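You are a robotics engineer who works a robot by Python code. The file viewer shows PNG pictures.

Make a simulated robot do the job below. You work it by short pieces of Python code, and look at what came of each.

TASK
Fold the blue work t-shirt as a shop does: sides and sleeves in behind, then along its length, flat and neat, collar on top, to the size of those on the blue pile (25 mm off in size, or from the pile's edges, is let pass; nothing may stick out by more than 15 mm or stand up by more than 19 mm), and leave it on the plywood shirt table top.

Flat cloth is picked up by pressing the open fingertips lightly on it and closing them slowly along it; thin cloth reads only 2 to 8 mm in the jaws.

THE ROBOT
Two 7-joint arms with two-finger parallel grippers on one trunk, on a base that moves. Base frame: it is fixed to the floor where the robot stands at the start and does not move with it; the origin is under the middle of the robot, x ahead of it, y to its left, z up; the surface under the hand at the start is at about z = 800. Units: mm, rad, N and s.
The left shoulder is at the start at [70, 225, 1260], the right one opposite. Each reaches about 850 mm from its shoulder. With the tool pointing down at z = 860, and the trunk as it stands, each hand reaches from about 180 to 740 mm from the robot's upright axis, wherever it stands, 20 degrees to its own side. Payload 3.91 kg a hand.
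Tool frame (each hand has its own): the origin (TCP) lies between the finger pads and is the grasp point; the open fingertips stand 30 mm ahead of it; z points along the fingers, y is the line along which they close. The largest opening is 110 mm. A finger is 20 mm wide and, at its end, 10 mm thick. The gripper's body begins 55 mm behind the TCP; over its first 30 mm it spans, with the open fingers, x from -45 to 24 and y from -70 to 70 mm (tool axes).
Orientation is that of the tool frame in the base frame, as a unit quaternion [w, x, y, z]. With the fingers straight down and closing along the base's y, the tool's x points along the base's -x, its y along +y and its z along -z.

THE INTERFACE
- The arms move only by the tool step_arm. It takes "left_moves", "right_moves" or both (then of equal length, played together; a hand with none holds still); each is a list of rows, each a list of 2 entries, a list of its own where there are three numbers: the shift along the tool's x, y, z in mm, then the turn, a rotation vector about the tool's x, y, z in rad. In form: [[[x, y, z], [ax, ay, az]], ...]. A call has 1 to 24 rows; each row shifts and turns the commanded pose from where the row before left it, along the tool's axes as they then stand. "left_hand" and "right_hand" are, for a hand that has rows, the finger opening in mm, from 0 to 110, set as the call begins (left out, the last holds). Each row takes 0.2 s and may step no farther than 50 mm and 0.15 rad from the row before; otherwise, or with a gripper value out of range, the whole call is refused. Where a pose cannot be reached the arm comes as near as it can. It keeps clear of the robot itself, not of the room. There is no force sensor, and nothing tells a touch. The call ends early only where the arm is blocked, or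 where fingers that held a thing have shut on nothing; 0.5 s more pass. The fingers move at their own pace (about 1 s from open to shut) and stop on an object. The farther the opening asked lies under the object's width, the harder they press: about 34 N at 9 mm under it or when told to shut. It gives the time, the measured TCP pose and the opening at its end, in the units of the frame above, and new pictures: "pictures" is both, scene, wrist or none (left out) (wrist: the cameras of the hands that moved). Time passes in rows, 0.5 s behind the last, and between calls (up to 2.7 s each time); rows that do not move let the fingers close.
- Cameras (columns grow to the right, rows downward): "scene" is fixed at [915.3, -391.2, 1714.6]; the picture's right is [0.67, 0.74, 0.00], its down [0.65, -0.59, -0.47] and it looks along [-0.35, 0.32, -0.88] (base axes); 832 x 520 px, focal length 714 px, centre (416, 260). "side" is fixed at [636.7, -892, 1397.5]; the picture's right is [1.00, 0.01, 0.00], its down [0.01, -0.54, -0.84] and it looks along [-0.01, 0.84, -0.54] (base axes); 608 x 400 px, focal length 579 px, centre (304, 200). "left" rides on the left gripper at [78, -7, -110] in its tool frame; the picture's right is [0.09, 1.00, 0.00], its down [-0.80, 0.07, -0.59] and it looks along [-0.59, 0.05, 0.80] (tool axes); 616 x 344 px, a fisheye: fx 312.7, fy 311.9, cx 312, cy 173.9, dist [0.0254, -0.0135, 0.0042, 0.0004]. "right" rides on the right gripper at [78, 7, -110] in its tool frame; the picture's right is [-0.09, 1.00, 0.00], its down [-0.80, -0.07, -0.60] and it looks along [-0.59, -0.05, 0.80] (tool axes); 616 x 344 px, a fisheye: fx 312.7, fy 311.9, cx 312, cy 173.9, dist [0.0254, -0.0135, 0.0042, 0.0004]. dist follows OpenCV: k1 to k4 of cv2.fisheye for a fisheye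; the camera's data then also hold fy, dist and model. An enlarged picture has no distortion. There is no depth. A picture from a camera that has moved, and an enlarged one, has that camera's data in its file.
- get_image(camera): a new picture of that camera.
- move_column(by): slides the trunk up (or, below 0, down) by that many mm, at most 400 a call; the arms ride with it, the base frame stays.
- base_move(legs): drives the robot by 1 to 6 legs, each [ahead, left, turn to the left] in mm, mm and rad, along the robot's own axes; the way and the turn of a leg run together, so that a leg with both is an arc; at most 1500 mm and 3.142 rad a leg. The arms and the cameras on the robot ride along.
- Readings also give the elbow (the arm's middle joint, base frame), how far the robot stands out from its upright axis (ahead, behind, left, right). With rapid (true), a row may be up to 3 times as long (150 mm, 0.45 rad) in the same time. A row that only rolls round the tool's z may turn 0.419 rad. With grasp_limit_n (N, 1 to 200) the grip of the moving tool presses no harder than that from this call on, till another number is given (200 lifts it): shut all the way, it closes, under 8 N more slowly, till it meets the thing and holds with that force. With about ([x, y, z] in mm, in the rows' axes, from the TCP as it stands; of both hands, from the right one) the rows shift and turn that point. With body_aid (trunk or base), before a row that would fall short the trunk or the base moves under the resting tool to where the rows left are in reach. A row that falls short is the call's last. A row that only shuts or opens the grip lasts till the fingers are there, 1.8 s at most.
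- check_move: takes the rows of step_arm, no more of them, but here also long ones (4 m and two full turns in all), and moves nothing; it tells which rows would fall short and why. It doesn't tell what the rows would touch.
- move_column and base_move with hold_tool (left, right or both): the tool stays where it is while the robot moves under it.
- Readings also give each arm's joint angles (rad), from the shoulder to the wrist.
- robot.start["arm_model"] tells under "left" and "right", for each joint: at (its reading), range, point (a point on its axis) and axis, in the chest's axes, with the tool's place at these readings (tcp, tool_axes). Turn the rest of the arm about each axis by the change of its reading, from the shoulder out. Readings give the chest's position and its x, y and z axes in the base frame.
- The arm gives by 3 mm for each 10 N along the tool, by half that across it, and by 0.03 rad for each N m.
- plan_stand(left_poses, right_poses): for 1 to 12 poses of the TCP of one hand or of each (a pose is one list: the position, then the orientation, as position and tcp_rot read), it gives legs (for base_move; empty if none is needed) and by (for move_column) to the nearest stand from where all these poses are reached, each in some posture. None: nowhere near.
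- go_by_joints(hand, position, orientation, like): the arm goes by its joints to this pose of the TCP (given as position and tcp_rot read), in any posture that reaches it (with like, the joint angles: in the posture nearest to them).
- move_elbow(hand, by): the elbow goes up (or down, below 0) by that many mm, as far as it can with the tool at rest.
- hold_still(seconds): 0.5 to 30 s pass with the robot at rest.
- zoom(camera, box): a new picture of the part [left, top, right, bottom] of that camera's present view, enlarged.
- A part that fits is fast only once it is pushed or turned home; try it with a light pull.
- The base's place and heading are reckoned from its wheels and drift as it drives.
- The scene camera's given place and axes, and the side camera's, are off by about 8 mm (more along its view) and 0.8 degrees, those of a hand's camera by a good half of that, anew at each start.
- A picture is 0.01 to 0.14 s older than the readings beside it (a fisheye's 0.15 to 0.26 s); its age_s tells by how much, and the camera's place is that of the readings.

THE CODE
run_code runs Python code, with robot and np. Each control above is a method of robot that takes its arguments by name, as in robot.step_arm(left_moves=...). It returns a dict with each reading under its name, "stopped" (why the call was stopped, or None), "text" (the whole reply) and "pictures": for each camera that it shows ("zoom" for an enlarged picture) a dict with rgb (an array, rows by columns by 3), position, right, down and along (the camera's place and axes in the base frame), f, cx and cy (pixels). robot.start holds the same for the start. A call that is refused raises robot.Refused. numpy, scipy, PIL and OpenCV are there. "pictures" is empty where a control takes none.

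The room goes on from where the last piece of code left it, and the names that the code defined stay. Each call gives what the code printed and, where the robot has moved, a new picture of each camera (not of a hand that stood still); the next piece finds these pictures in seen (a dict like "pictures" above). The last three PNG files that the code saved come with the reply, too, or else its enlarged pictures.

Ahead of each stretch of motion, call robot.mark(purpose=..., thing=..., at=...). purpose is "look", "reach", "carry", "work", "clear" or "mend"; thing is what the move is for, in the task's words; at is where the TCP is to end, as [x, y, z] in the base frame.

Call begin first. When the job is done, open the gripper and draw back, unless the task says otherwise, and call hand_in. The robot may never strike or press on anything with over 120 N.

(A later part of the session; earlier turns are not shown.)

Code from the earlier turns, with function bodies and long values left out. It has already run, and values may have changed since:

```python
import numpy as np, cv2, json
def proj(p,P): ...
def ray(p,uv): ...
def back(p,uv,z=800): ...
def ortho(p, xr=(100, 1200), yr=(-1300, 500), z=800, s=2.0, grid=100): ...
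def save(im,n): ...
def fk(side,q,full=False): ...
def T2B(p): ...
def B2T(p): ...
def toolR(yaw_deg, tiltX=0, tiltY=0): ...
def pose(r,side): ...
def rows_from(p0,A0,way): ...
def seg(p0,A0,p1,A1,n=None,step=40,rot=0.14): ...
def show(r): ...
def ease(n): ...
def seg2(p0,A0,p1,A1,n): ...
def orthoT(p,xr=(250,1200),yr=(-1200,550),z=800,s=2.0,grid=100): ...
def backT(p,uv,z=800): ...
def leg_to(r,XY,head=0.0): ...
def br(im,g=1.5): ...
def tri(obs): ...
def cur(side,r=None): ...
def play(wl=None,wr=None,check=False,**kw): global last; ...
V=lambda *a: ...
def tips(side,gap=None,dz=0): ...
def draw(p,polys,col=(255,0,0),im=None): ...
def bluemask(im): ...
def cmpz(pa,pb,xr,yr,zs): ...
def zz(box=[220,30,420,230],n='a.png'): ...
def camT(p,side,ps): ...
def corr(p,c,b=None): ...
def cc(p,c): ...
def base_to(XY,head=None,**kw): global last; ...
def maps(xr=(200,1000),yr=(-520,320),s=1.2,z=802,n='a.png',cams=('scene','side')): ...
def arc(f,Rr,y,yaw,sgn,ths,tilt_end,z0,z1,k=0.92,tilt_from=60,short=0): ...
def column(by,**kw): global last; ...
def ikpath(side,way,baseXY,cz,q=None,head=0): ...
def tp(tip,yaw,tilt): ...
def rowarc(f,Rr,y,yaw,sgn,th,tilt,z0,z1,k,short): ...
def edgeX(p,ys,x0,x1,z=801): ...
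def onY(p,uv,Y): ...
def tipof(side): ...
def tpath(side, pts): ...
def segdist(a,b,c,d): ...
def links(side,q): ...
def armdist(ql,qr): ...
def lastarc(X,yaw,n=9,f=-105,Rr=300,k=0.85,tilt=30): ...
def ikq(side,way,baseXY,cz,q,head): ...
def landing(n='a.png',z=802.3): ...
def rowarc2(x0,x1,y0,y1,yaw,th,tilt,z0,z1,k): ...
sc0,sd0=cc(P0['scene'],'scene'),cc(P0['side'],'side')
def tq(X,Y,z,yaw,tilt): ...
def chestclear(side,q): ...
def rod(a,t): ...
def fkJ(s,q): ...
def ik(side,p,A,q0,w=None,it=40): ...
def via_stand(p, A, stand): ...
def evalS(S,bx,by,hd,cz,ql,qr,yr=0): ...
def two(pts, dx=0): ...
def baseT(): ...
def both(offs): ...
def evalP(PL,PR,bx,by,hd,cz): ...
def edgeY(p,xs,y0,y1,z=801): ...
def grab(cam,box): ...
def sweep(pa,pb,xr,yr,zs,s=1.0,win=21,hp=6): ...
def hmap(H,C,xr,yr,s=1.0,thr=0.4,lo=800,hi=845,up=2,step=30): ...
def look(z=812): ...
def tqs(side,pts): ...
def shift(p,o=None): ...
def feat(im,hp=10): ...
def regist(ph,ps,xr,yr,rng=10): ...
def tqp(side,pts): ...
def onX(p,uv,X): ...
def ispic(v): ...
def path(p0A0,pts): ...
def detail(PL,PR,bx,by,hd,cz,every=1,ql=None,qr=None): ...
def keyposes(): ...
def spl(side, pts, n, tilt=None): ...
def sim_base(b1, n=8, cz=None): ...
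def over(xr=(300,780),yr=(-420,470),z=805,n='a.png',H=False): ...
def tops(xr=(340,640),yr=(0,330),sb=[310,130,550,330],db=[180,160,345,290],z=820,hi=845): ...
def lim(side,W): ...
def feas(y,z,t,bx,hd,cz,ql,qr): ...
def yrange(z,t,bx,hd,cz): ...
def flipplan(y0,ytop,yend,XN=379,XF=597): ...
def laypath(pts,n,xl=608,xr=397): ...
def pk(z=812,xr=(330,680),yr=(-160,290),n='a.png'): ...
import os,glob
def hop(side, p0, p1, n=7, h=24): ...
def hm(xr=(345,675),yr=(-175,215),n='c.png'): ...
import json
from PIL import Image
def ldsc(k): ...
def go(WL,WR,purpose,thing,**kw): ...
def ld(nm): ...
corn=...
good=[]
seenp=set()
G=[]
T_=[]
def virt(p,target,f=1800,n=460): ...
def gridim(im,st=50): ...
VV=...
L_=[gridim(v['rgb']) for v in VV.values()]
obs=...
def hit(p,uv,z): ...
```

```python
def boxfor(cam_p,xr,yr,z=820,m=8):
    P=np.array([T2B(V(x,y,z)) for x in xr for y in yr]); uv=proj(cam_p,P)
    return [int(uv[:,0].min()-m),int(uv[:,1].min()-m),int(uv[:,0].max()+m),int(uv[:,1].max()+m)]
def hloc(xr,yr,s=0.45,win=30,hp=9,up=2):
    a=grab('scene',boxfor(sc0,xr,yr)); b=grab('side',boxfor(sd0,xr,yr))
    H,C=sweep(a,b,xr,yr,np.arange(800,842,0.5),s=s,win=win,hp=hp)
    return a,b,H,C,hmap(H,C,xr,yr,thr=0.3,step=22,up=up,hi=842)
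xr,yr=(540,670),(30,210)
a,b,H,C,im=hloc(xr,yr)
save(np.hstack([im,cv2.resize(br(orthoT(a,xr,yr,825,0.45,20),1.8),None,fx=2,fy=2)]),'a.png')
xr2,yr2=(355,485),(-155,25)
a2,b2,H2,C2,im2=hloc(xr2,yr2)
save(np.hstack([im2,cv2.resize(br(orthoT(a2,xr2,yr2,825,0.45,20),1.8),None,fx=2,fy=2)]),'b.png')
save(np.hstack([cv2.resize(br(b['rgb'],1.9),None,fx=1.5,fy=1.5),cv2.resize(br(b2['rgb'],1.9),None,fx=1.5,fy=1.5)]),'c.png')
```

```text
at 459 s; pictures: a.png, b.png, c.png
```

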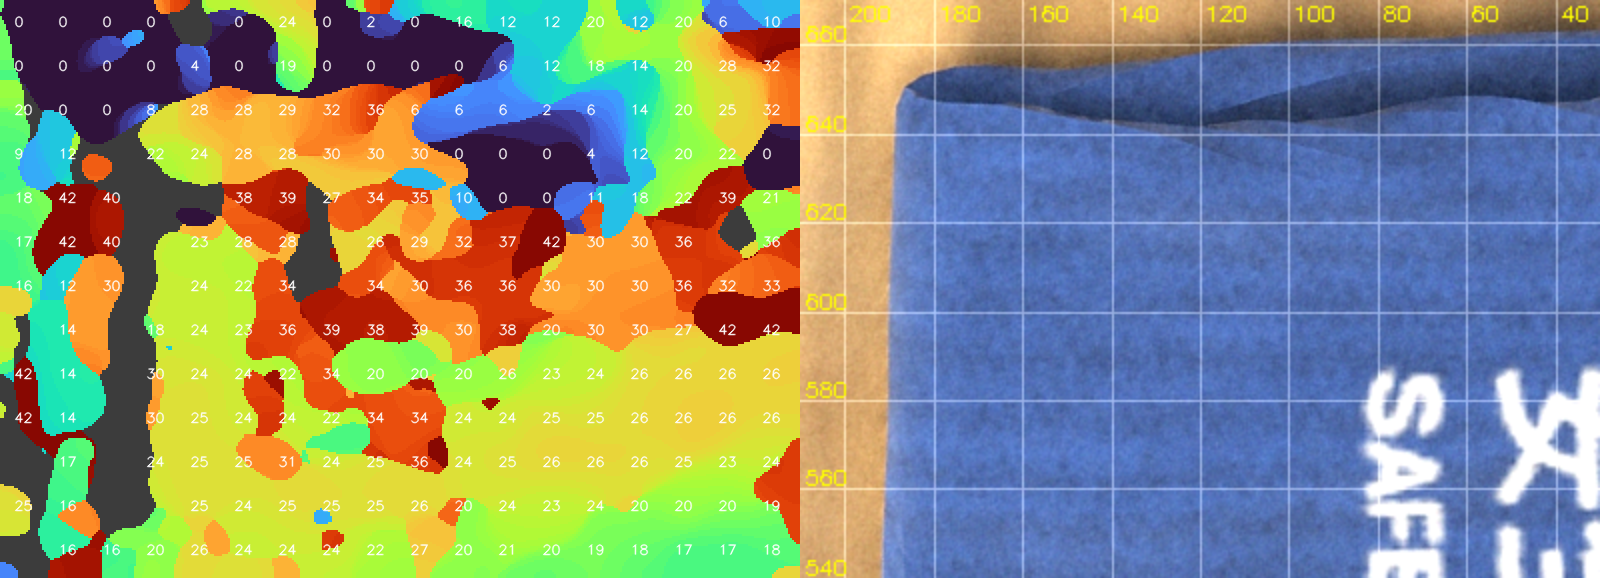

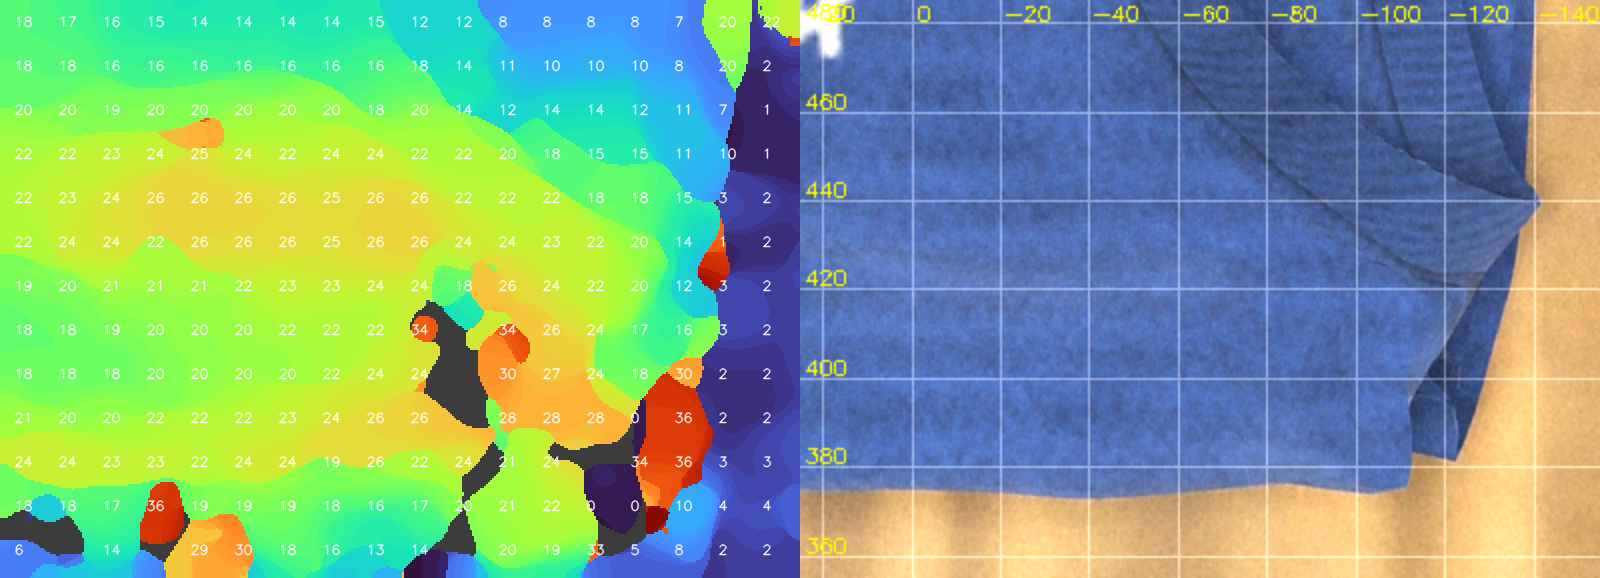

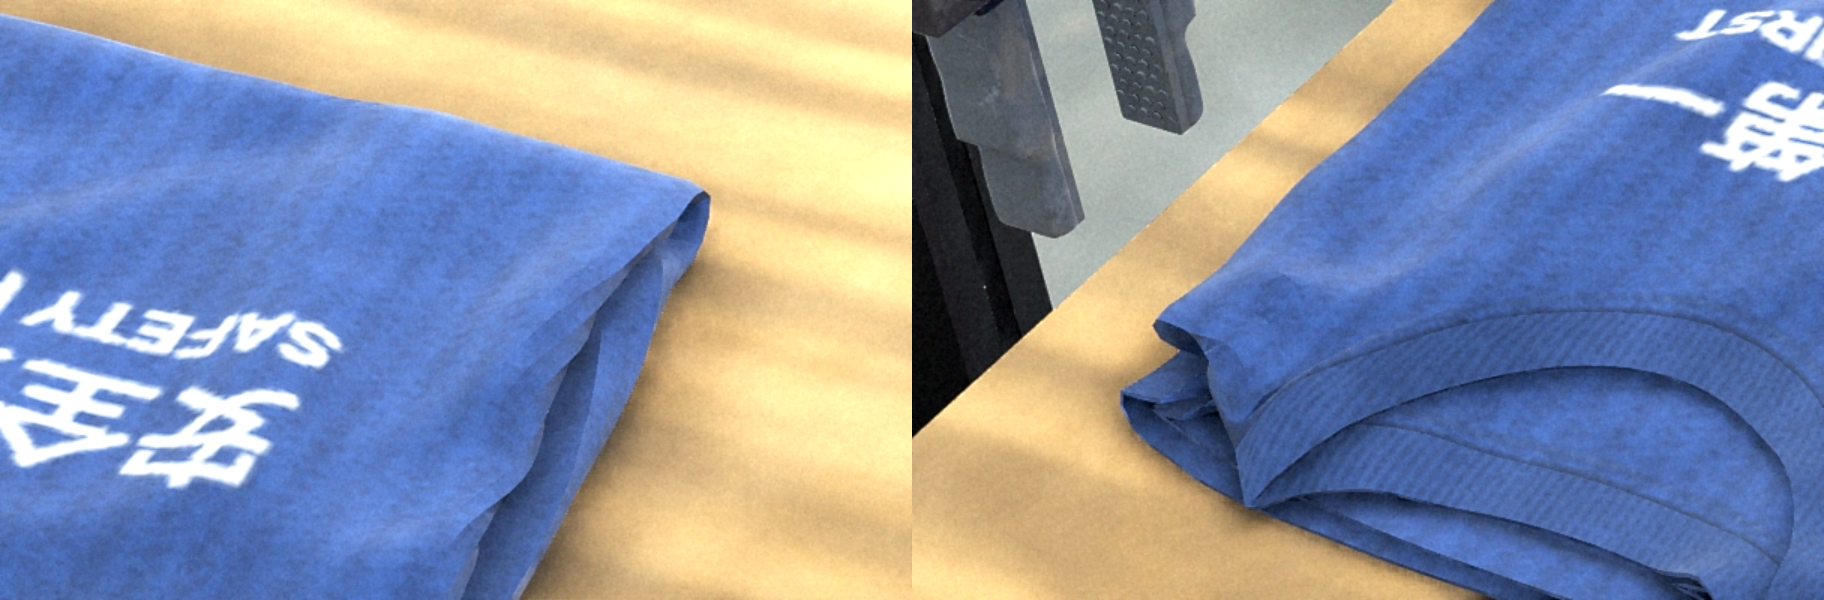

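```python
Lp=(632,119,804.5,0,0); Rp=(392,-66,805.0,0,0)
WL=spl('left',[(470,215,892,0,0),(570,155,878,0,0),(628,121,856,0,0),(632,119,836,0,0),Lp],16)+[tq(*Lp)]*5
WR=spl('right',[(380,-110,885,0,0),(387,-84,872,0,0),(391,-68,854,0,0),(392,-66,836,0,0),Rp],16)+[tq(*Rp)]*5
print(lim('left',WL),lim('right',WR))
ok=go(WL,WR,'work','blue work t-shirt: press the two highest spots flat')
if ok:
    WL=spl('left',[Lp,(632,119,836,0,0),(610,140,880,0,0),(520,230,915,0,0),(480,270,920,0,0)],15)
    WR=spl('right',[Rp,(392,-66,836,0,0),(390,-90,880,0,0),(385,-170,915,0,0),(380,-210,920,0,0)],15)
    ok=go(WL,WR,'clear','blue work t-shirt')
a,b,H,C=hm(yr=(-175,225))
q=grab('side',[70,190,345,390]); save(br(cv2.resize(q['rgb'],None,fx=2,fy=2),1.7),'b.png')
a1,b1,H1,C1,im=hloc(xr,yr); a2,b2,H2,C2,im2=hloc(xr2,yr2)
save(np.hstack([im,im2]),'a.png')
```

```text
(21, np.float64(21.3), np.float64(0.0)) (21, np.float64(8.6), np.float64(0.0))
t 463.5 stopped None
left T [633.1 117.1 838.2] yaw -0.1 z [ 0.  0. -1.] gap 34.8 q [1.712, 0.757, -2.145, 1.539, -1.094, 0.115, -0.415] elb [ 488.  333. 1231.]
right T [391.9 -66.3 838.6] yaw -0.1 z [ 0.004  0.001 -1.   ] gap 34.8 q [1.67, 0.124, -2.03, 1.847, -1.112, -0.028, -0.251] elb [ 310. -310. 1231.]
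base T [53.6 54.7] head -21.39 chest z 1209.4 stands [610.0, 260.0, 500.0, 310.0]
left meas-cmd [ 1.1 -1.9  3.7] [ 0.   0.  -0.1]
right meas-cmd [-0.1 -0.3  3.6] [ 0.04 -0.23 -0.08]
left hand would fall short: row 14, 15 (row 14: joint 3, 5 at its end (1 is at the shoulder); short by 16.0 mm and 0.0 rad; another posture of the arm reaches the last pose; with body_aid the robot looks for a place from which the rows are in reach)
at 464 s; pictures: scene, right, left, side, c.png, b.png, a.png
```

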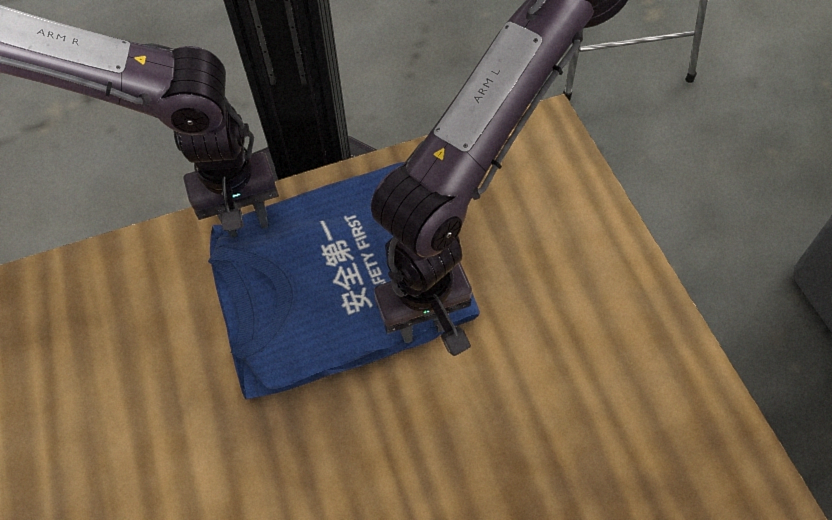

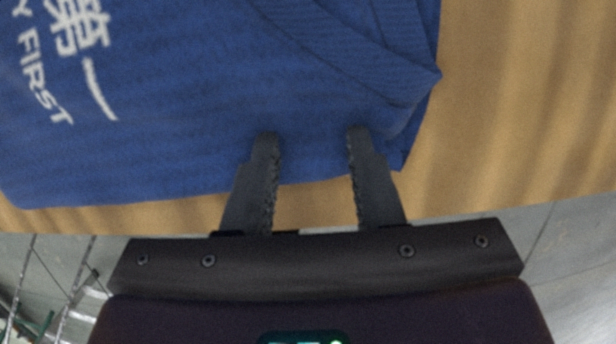

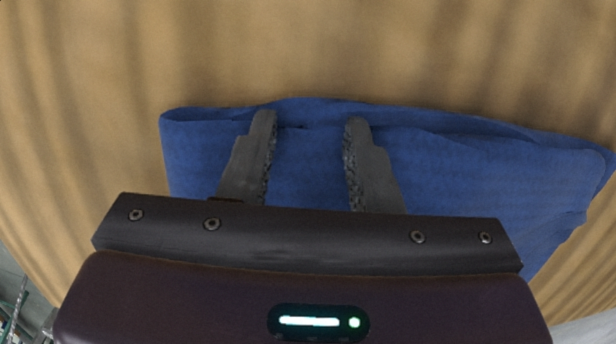

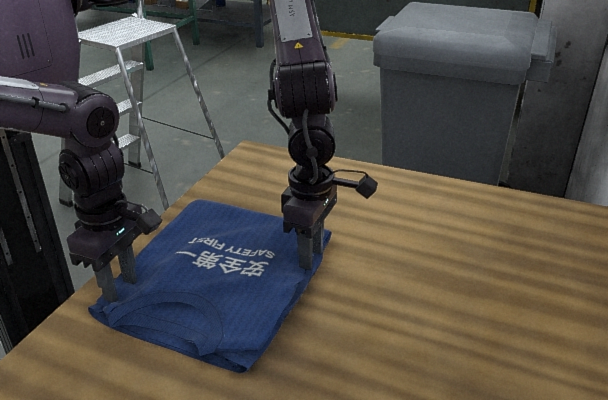

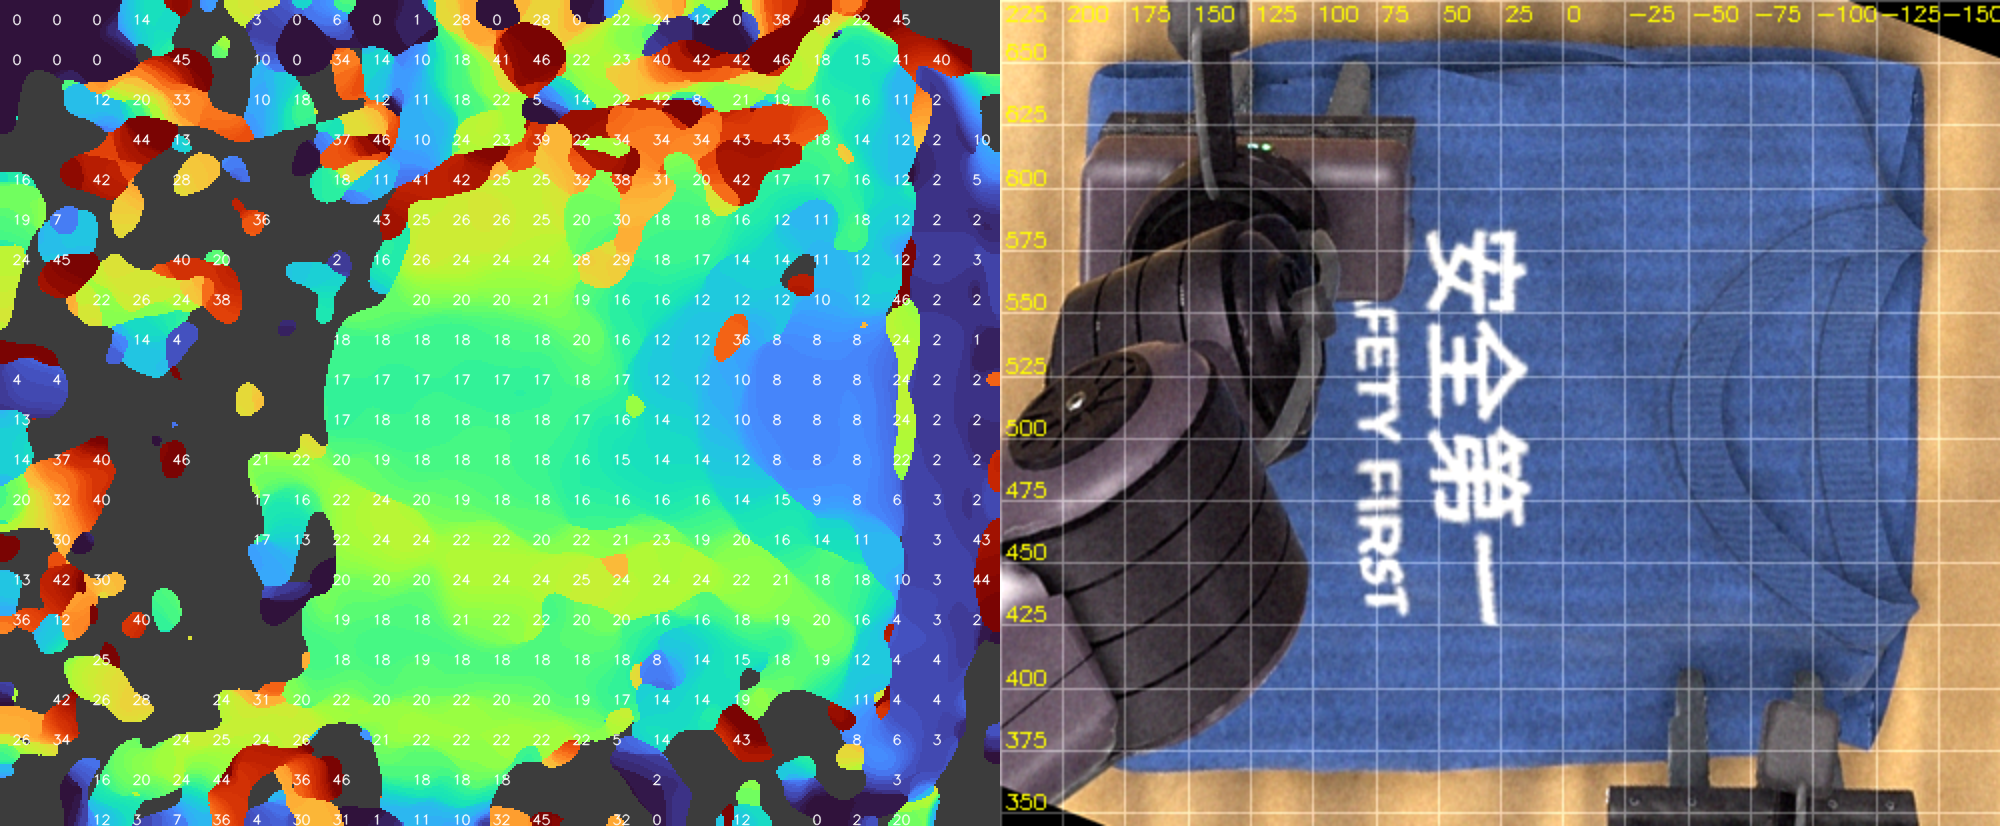

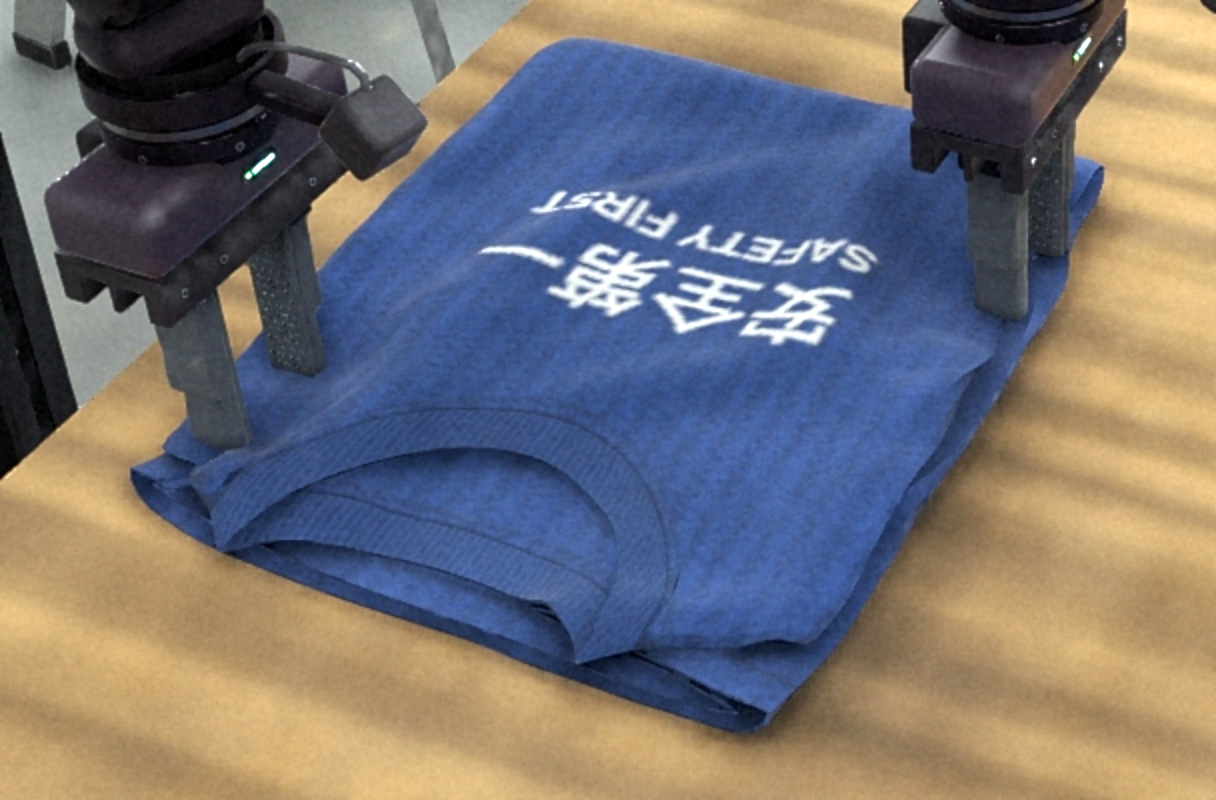

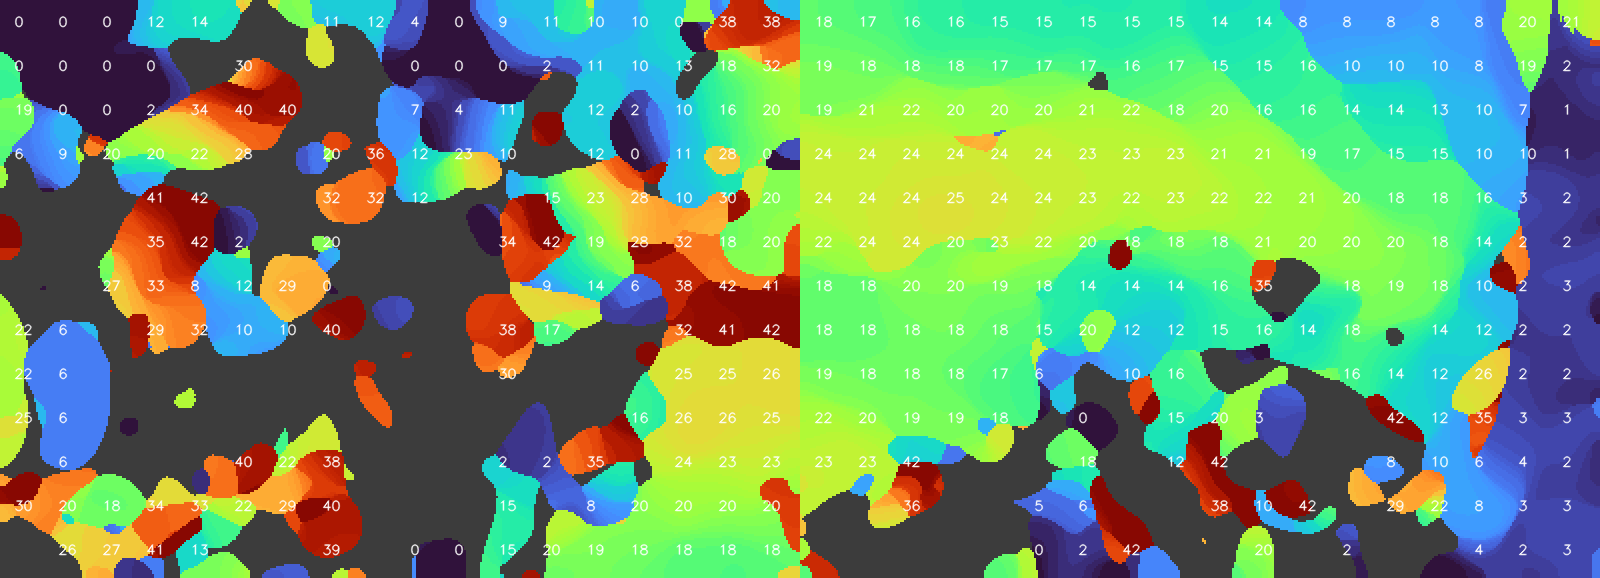

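```python
WL=spl('left',[Lp,(632,119,836,0,0),(618,140,876,0,0),(565,215,902,0,0),(535,255,905,0,0)],14)
WR=spl('right',[Rp,(392,-66,836,0,0),(390,-90,876,0,0),(385,-165,904,0,0),(382,-200,908,0,0)],14)
ok=go(WL,WR,'clear','blue work t-shirt')
a,b,H,C=hm(yr=(-175,225))
q=grab('side',[70,190,345,390]); save(br(cv2.resize(q['rgb'],None,fx=2,fy=2),1.7),'b.png')
a1,b1,H1,C1,im=hloc(xr,yr); a2,b2,H2,C2,im2=hloc(xr2,yr2)
save(np.hstack([im,im2]),'a.png')
```

```text
t 466.8 stopped None
left T [534.6 253.3 934.9] yaw -0.1 z [-0.     0.002 -1.   ] gap 35.0 q [2.058, 1.417, -2.129, 2.103, -1.468, 0.019, -0.527] elb [ 369.  487. 1230.]
right T [ 381.7 -201.3  937.7] yaw -0.2 z [-0.     0.002 -1.   ] gap 35.0 q [1.939, 0.597, -2.012, 2.086, -1.223, 0.152, -0.497] elb [ 210. -415. 1295.]
base T [53.6 54.7] head -21.39 chest z 1210.3 stands [500.0, 260.0, 590.0, 450.0]
left meas-cmd [-0.4 -1.7 -0.1] [ 0.11  0.02 -0.08]
right meas-cmd [-0.3 -1.3 -0.3] [ 0.11  0.02 -0.21]
at 467 s; pictures: scene, right, left, side, c.png, b.png, a.png
```

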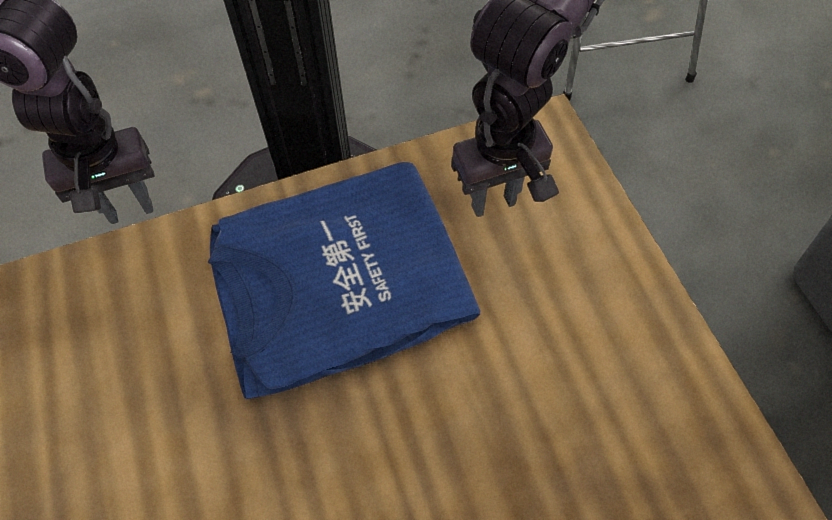

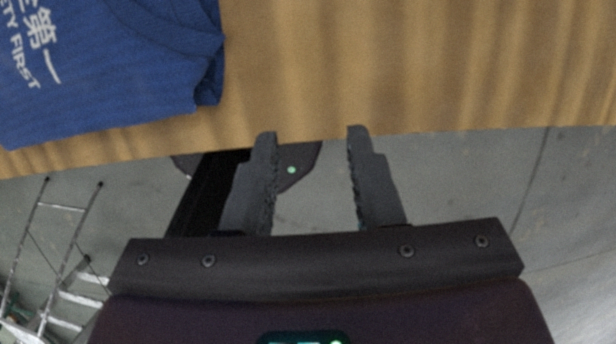

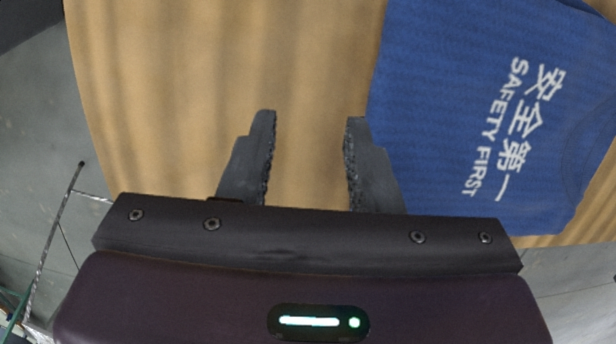

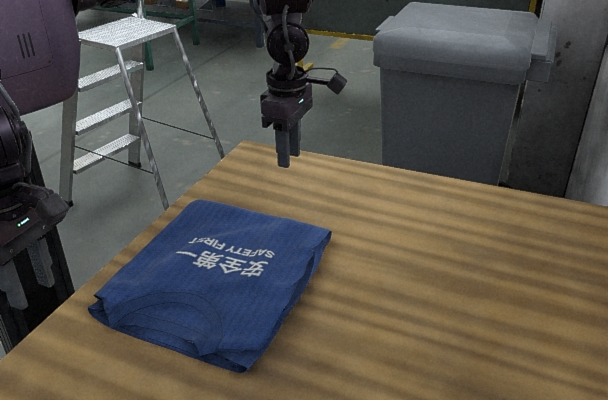

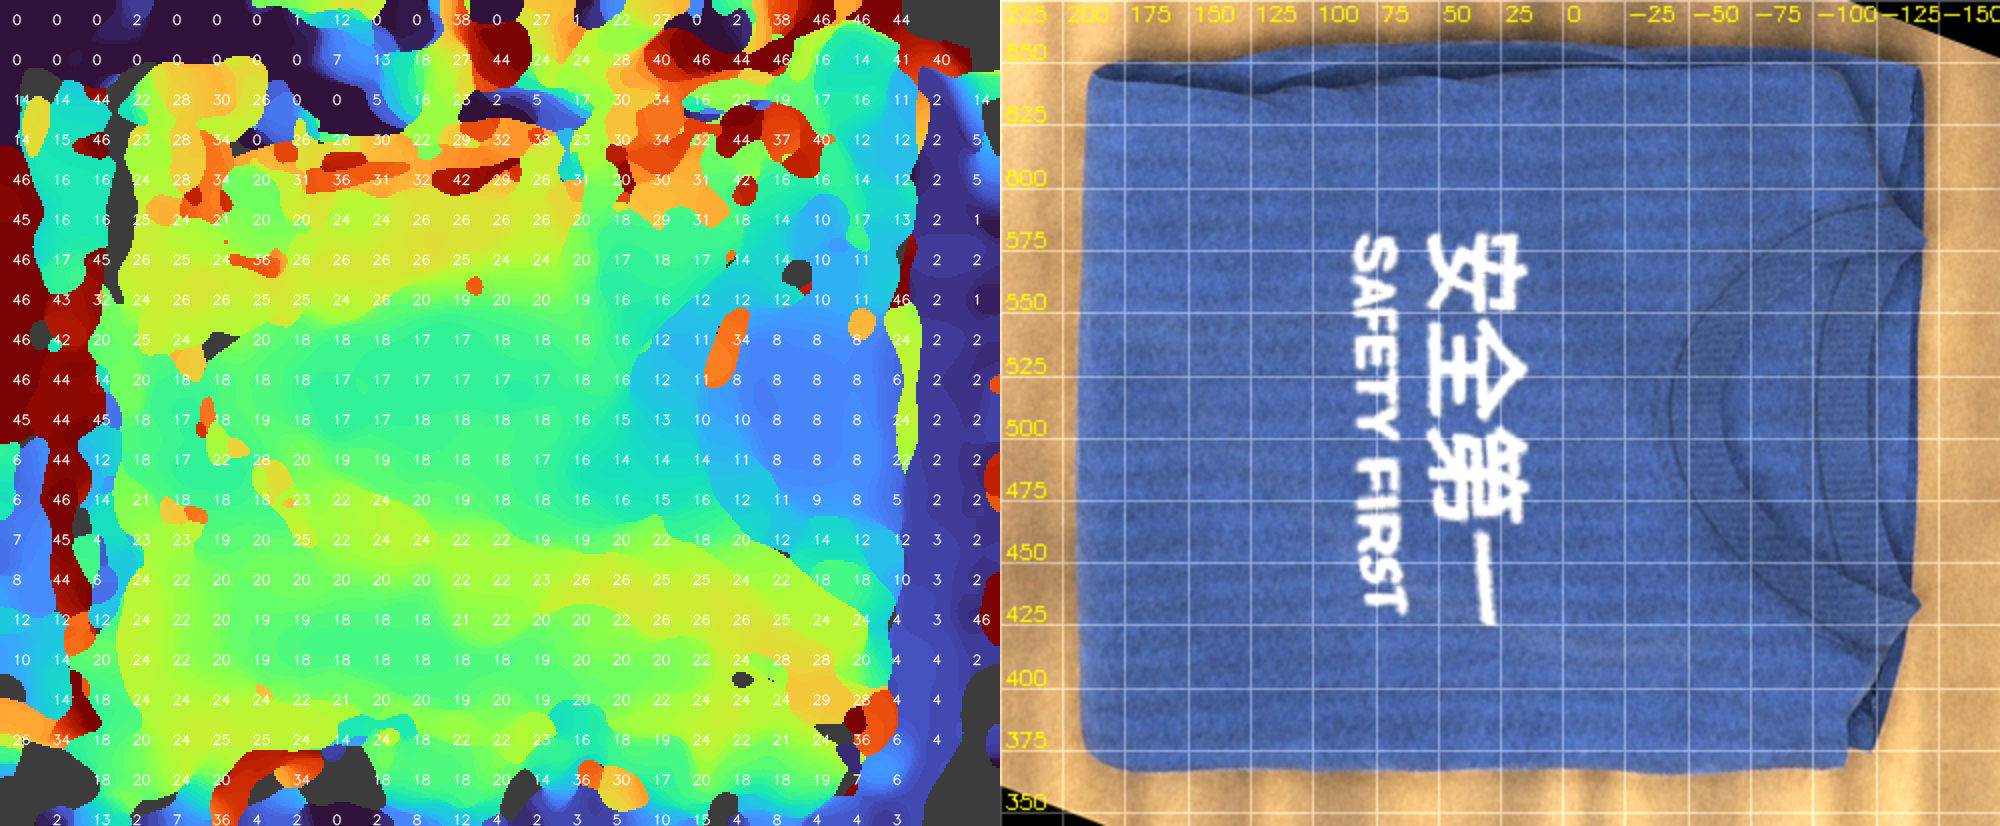

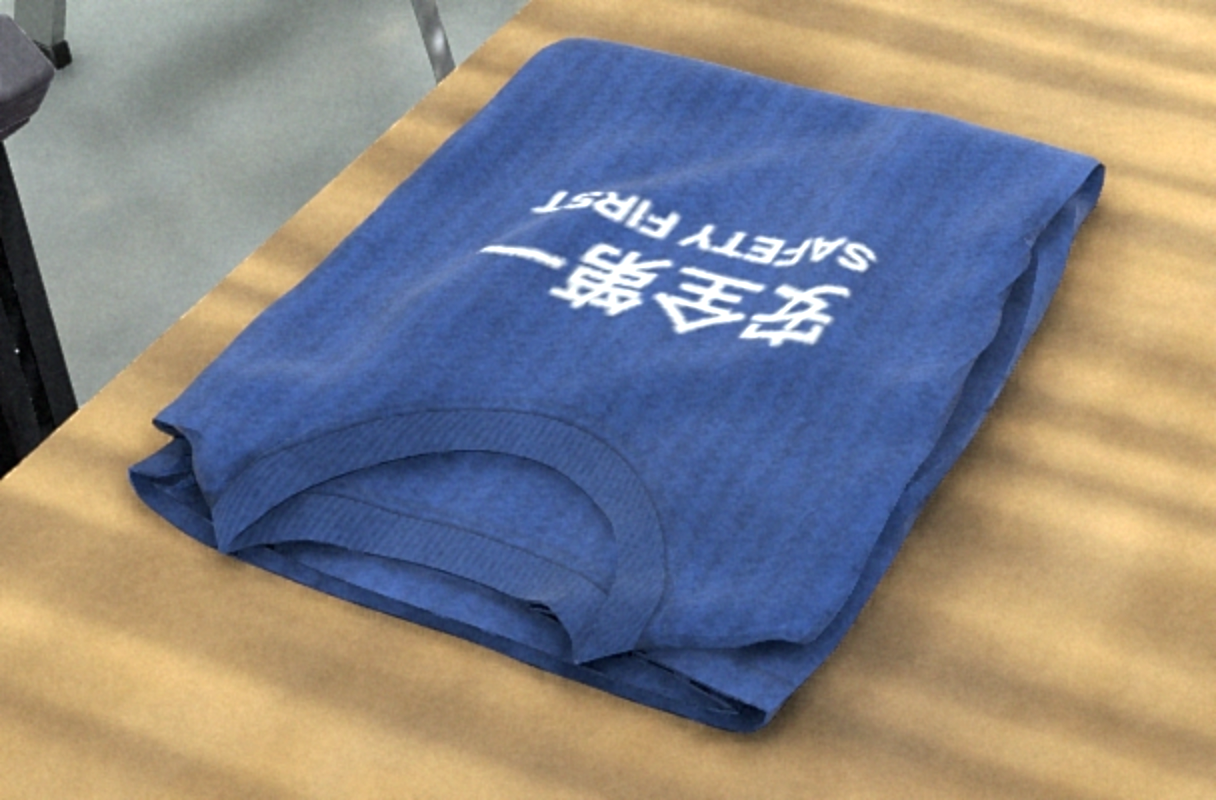

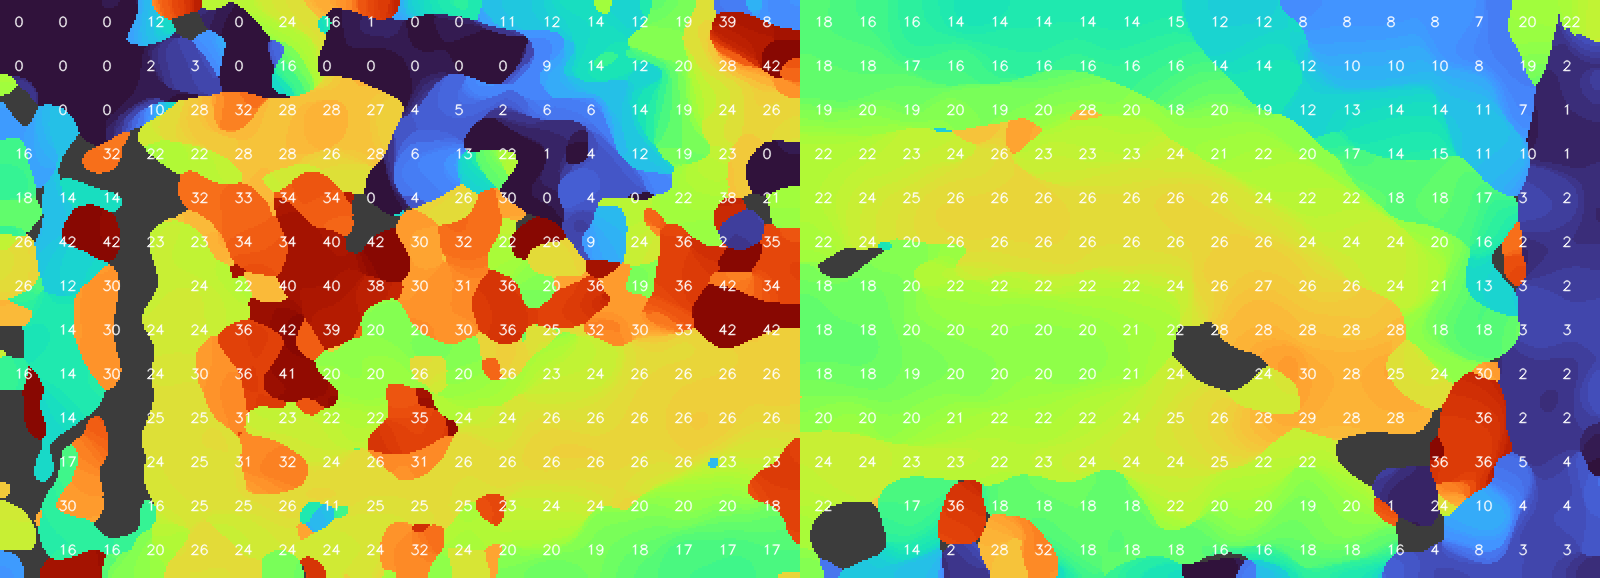

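```python
pl=grab('left',[360,0,616,200]); ps_=grab('scene',[300,230,495,385])
xr3,yr3=(500,660),(-10,215)
best=None
# register the hand camera to the scene camera on the print, whose height the standing pair gives
for dy in np.arange(-16,-7,1.0):
    for dx in np.arange(-5,4,1.0):
        p_=dict(pl); p_['position']=pl['position']+T2B(V(dx,dy,0))
        A=orthoT(p_,(505,545),(10,90),817.5,0.5,0).mean(-1); B=orthoT(ps_,(505,545),(10,90),817.5,0.5,0).mean(-1)
        c_=np.corrcoef(A.ravel(),B.ravel())[0,1]
        if best is None or c_>best[0]: best=(c_,dx,dy)
print(best)
p_=dict(pl); p_['position']=pl['position']+T2B(V(best[1],best[2],0))
H3,C3=sweep(p_,ps_,xr3,yr3,np.arange(806,842,0.5),s=0.5,win=40,hp=12)
save(np.hstack([hmap(H3,C3,xr3,yr3,thr=0.3,step=22,up=2,hi=842),cv2.resize(br(orthoT(p_,xr3,yr3,824,0.5,20),1.8),None,fx=2,fy=2)]),'a.png')
sa=grab('scene',[190,150,490,410]); o=orthoT(sa,(330,690),(-180,230),812,0.5,0).astype(int)
m=(o[...,2]>o[...,0]+12).astype(np.uint8); m=cv2.morphologyEx(m,cv2.MORPH_OPEN,np.ones((3,3)))
cn=max(cv2.findContours(m,cv2.RETR_EXTERNAL,cv2.CHAIN_APPROX_NONE)[0],key=cv2.contourArea); rc=cv2.minAreaRect(cn)
print('outline',np.array(rc[1])*0.5,rc[2],'fill',cv2.contourArea(cn)/(rc[1][0]*rc[1][1]))
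save(br(sa['rgb'],1.5),'b.png')
```

```text
(np.float64(0.9513486293617811), np.float64(3.0), np.float64(-14.0))
outline [340.09814453 293.2883606 ] 0.2683623433113098 fill 0.9611295681471037
at 467 s; pictures: a.png, b.png
```

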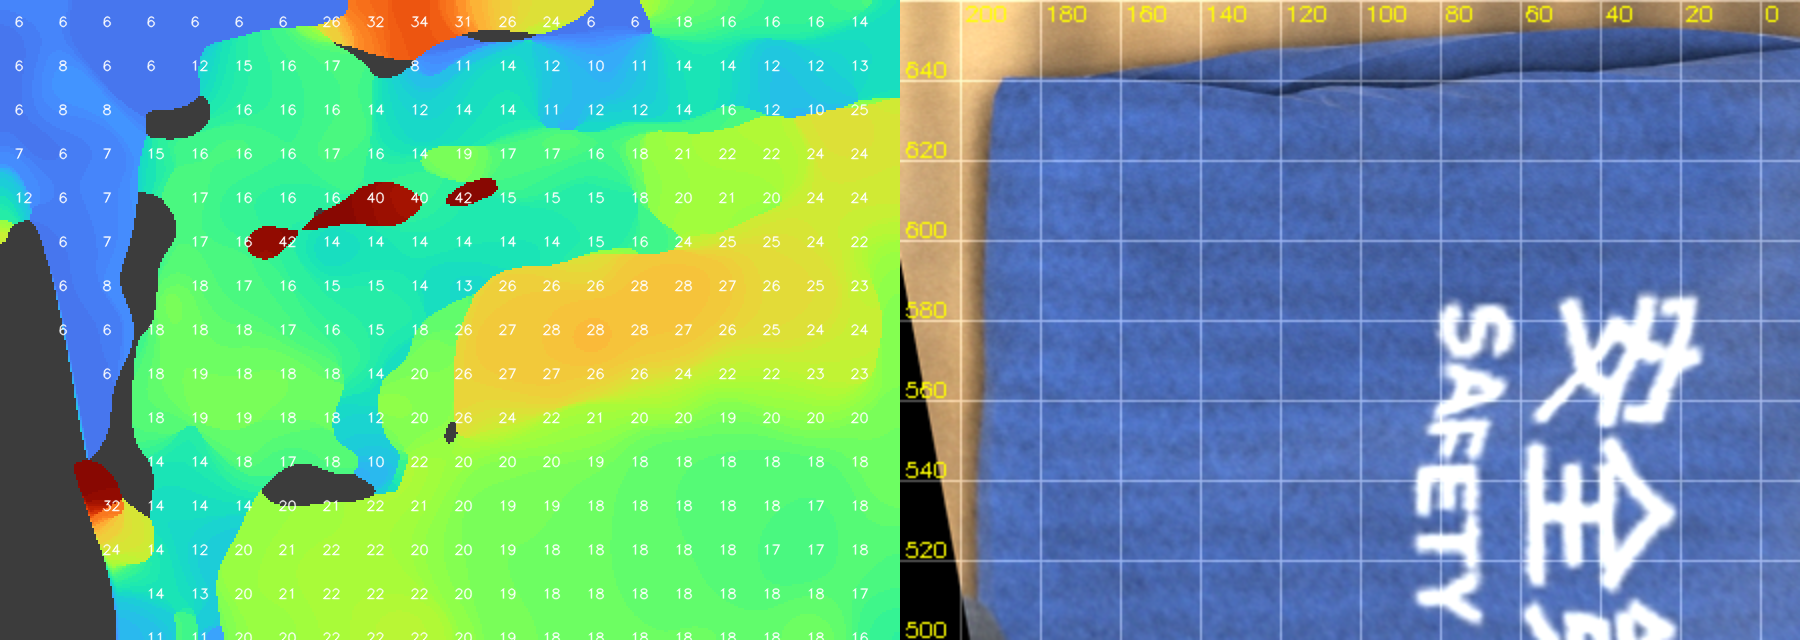

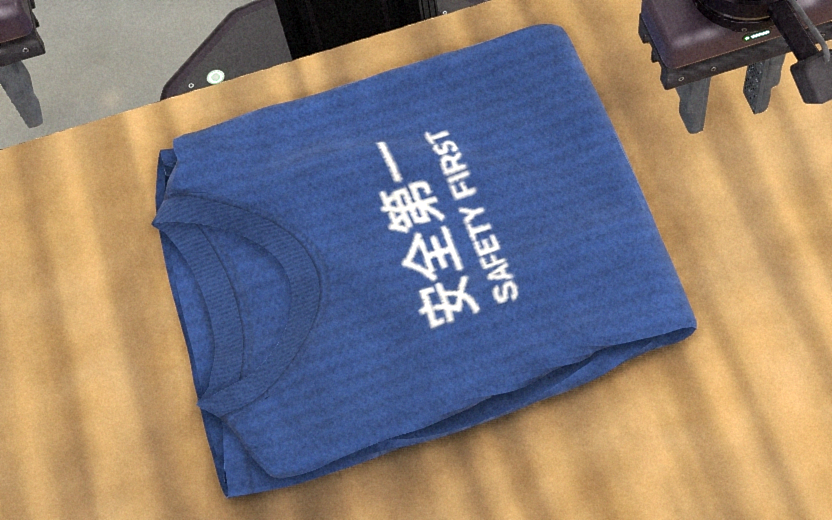

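Request:
hand_in()

```text
Handed in.
```

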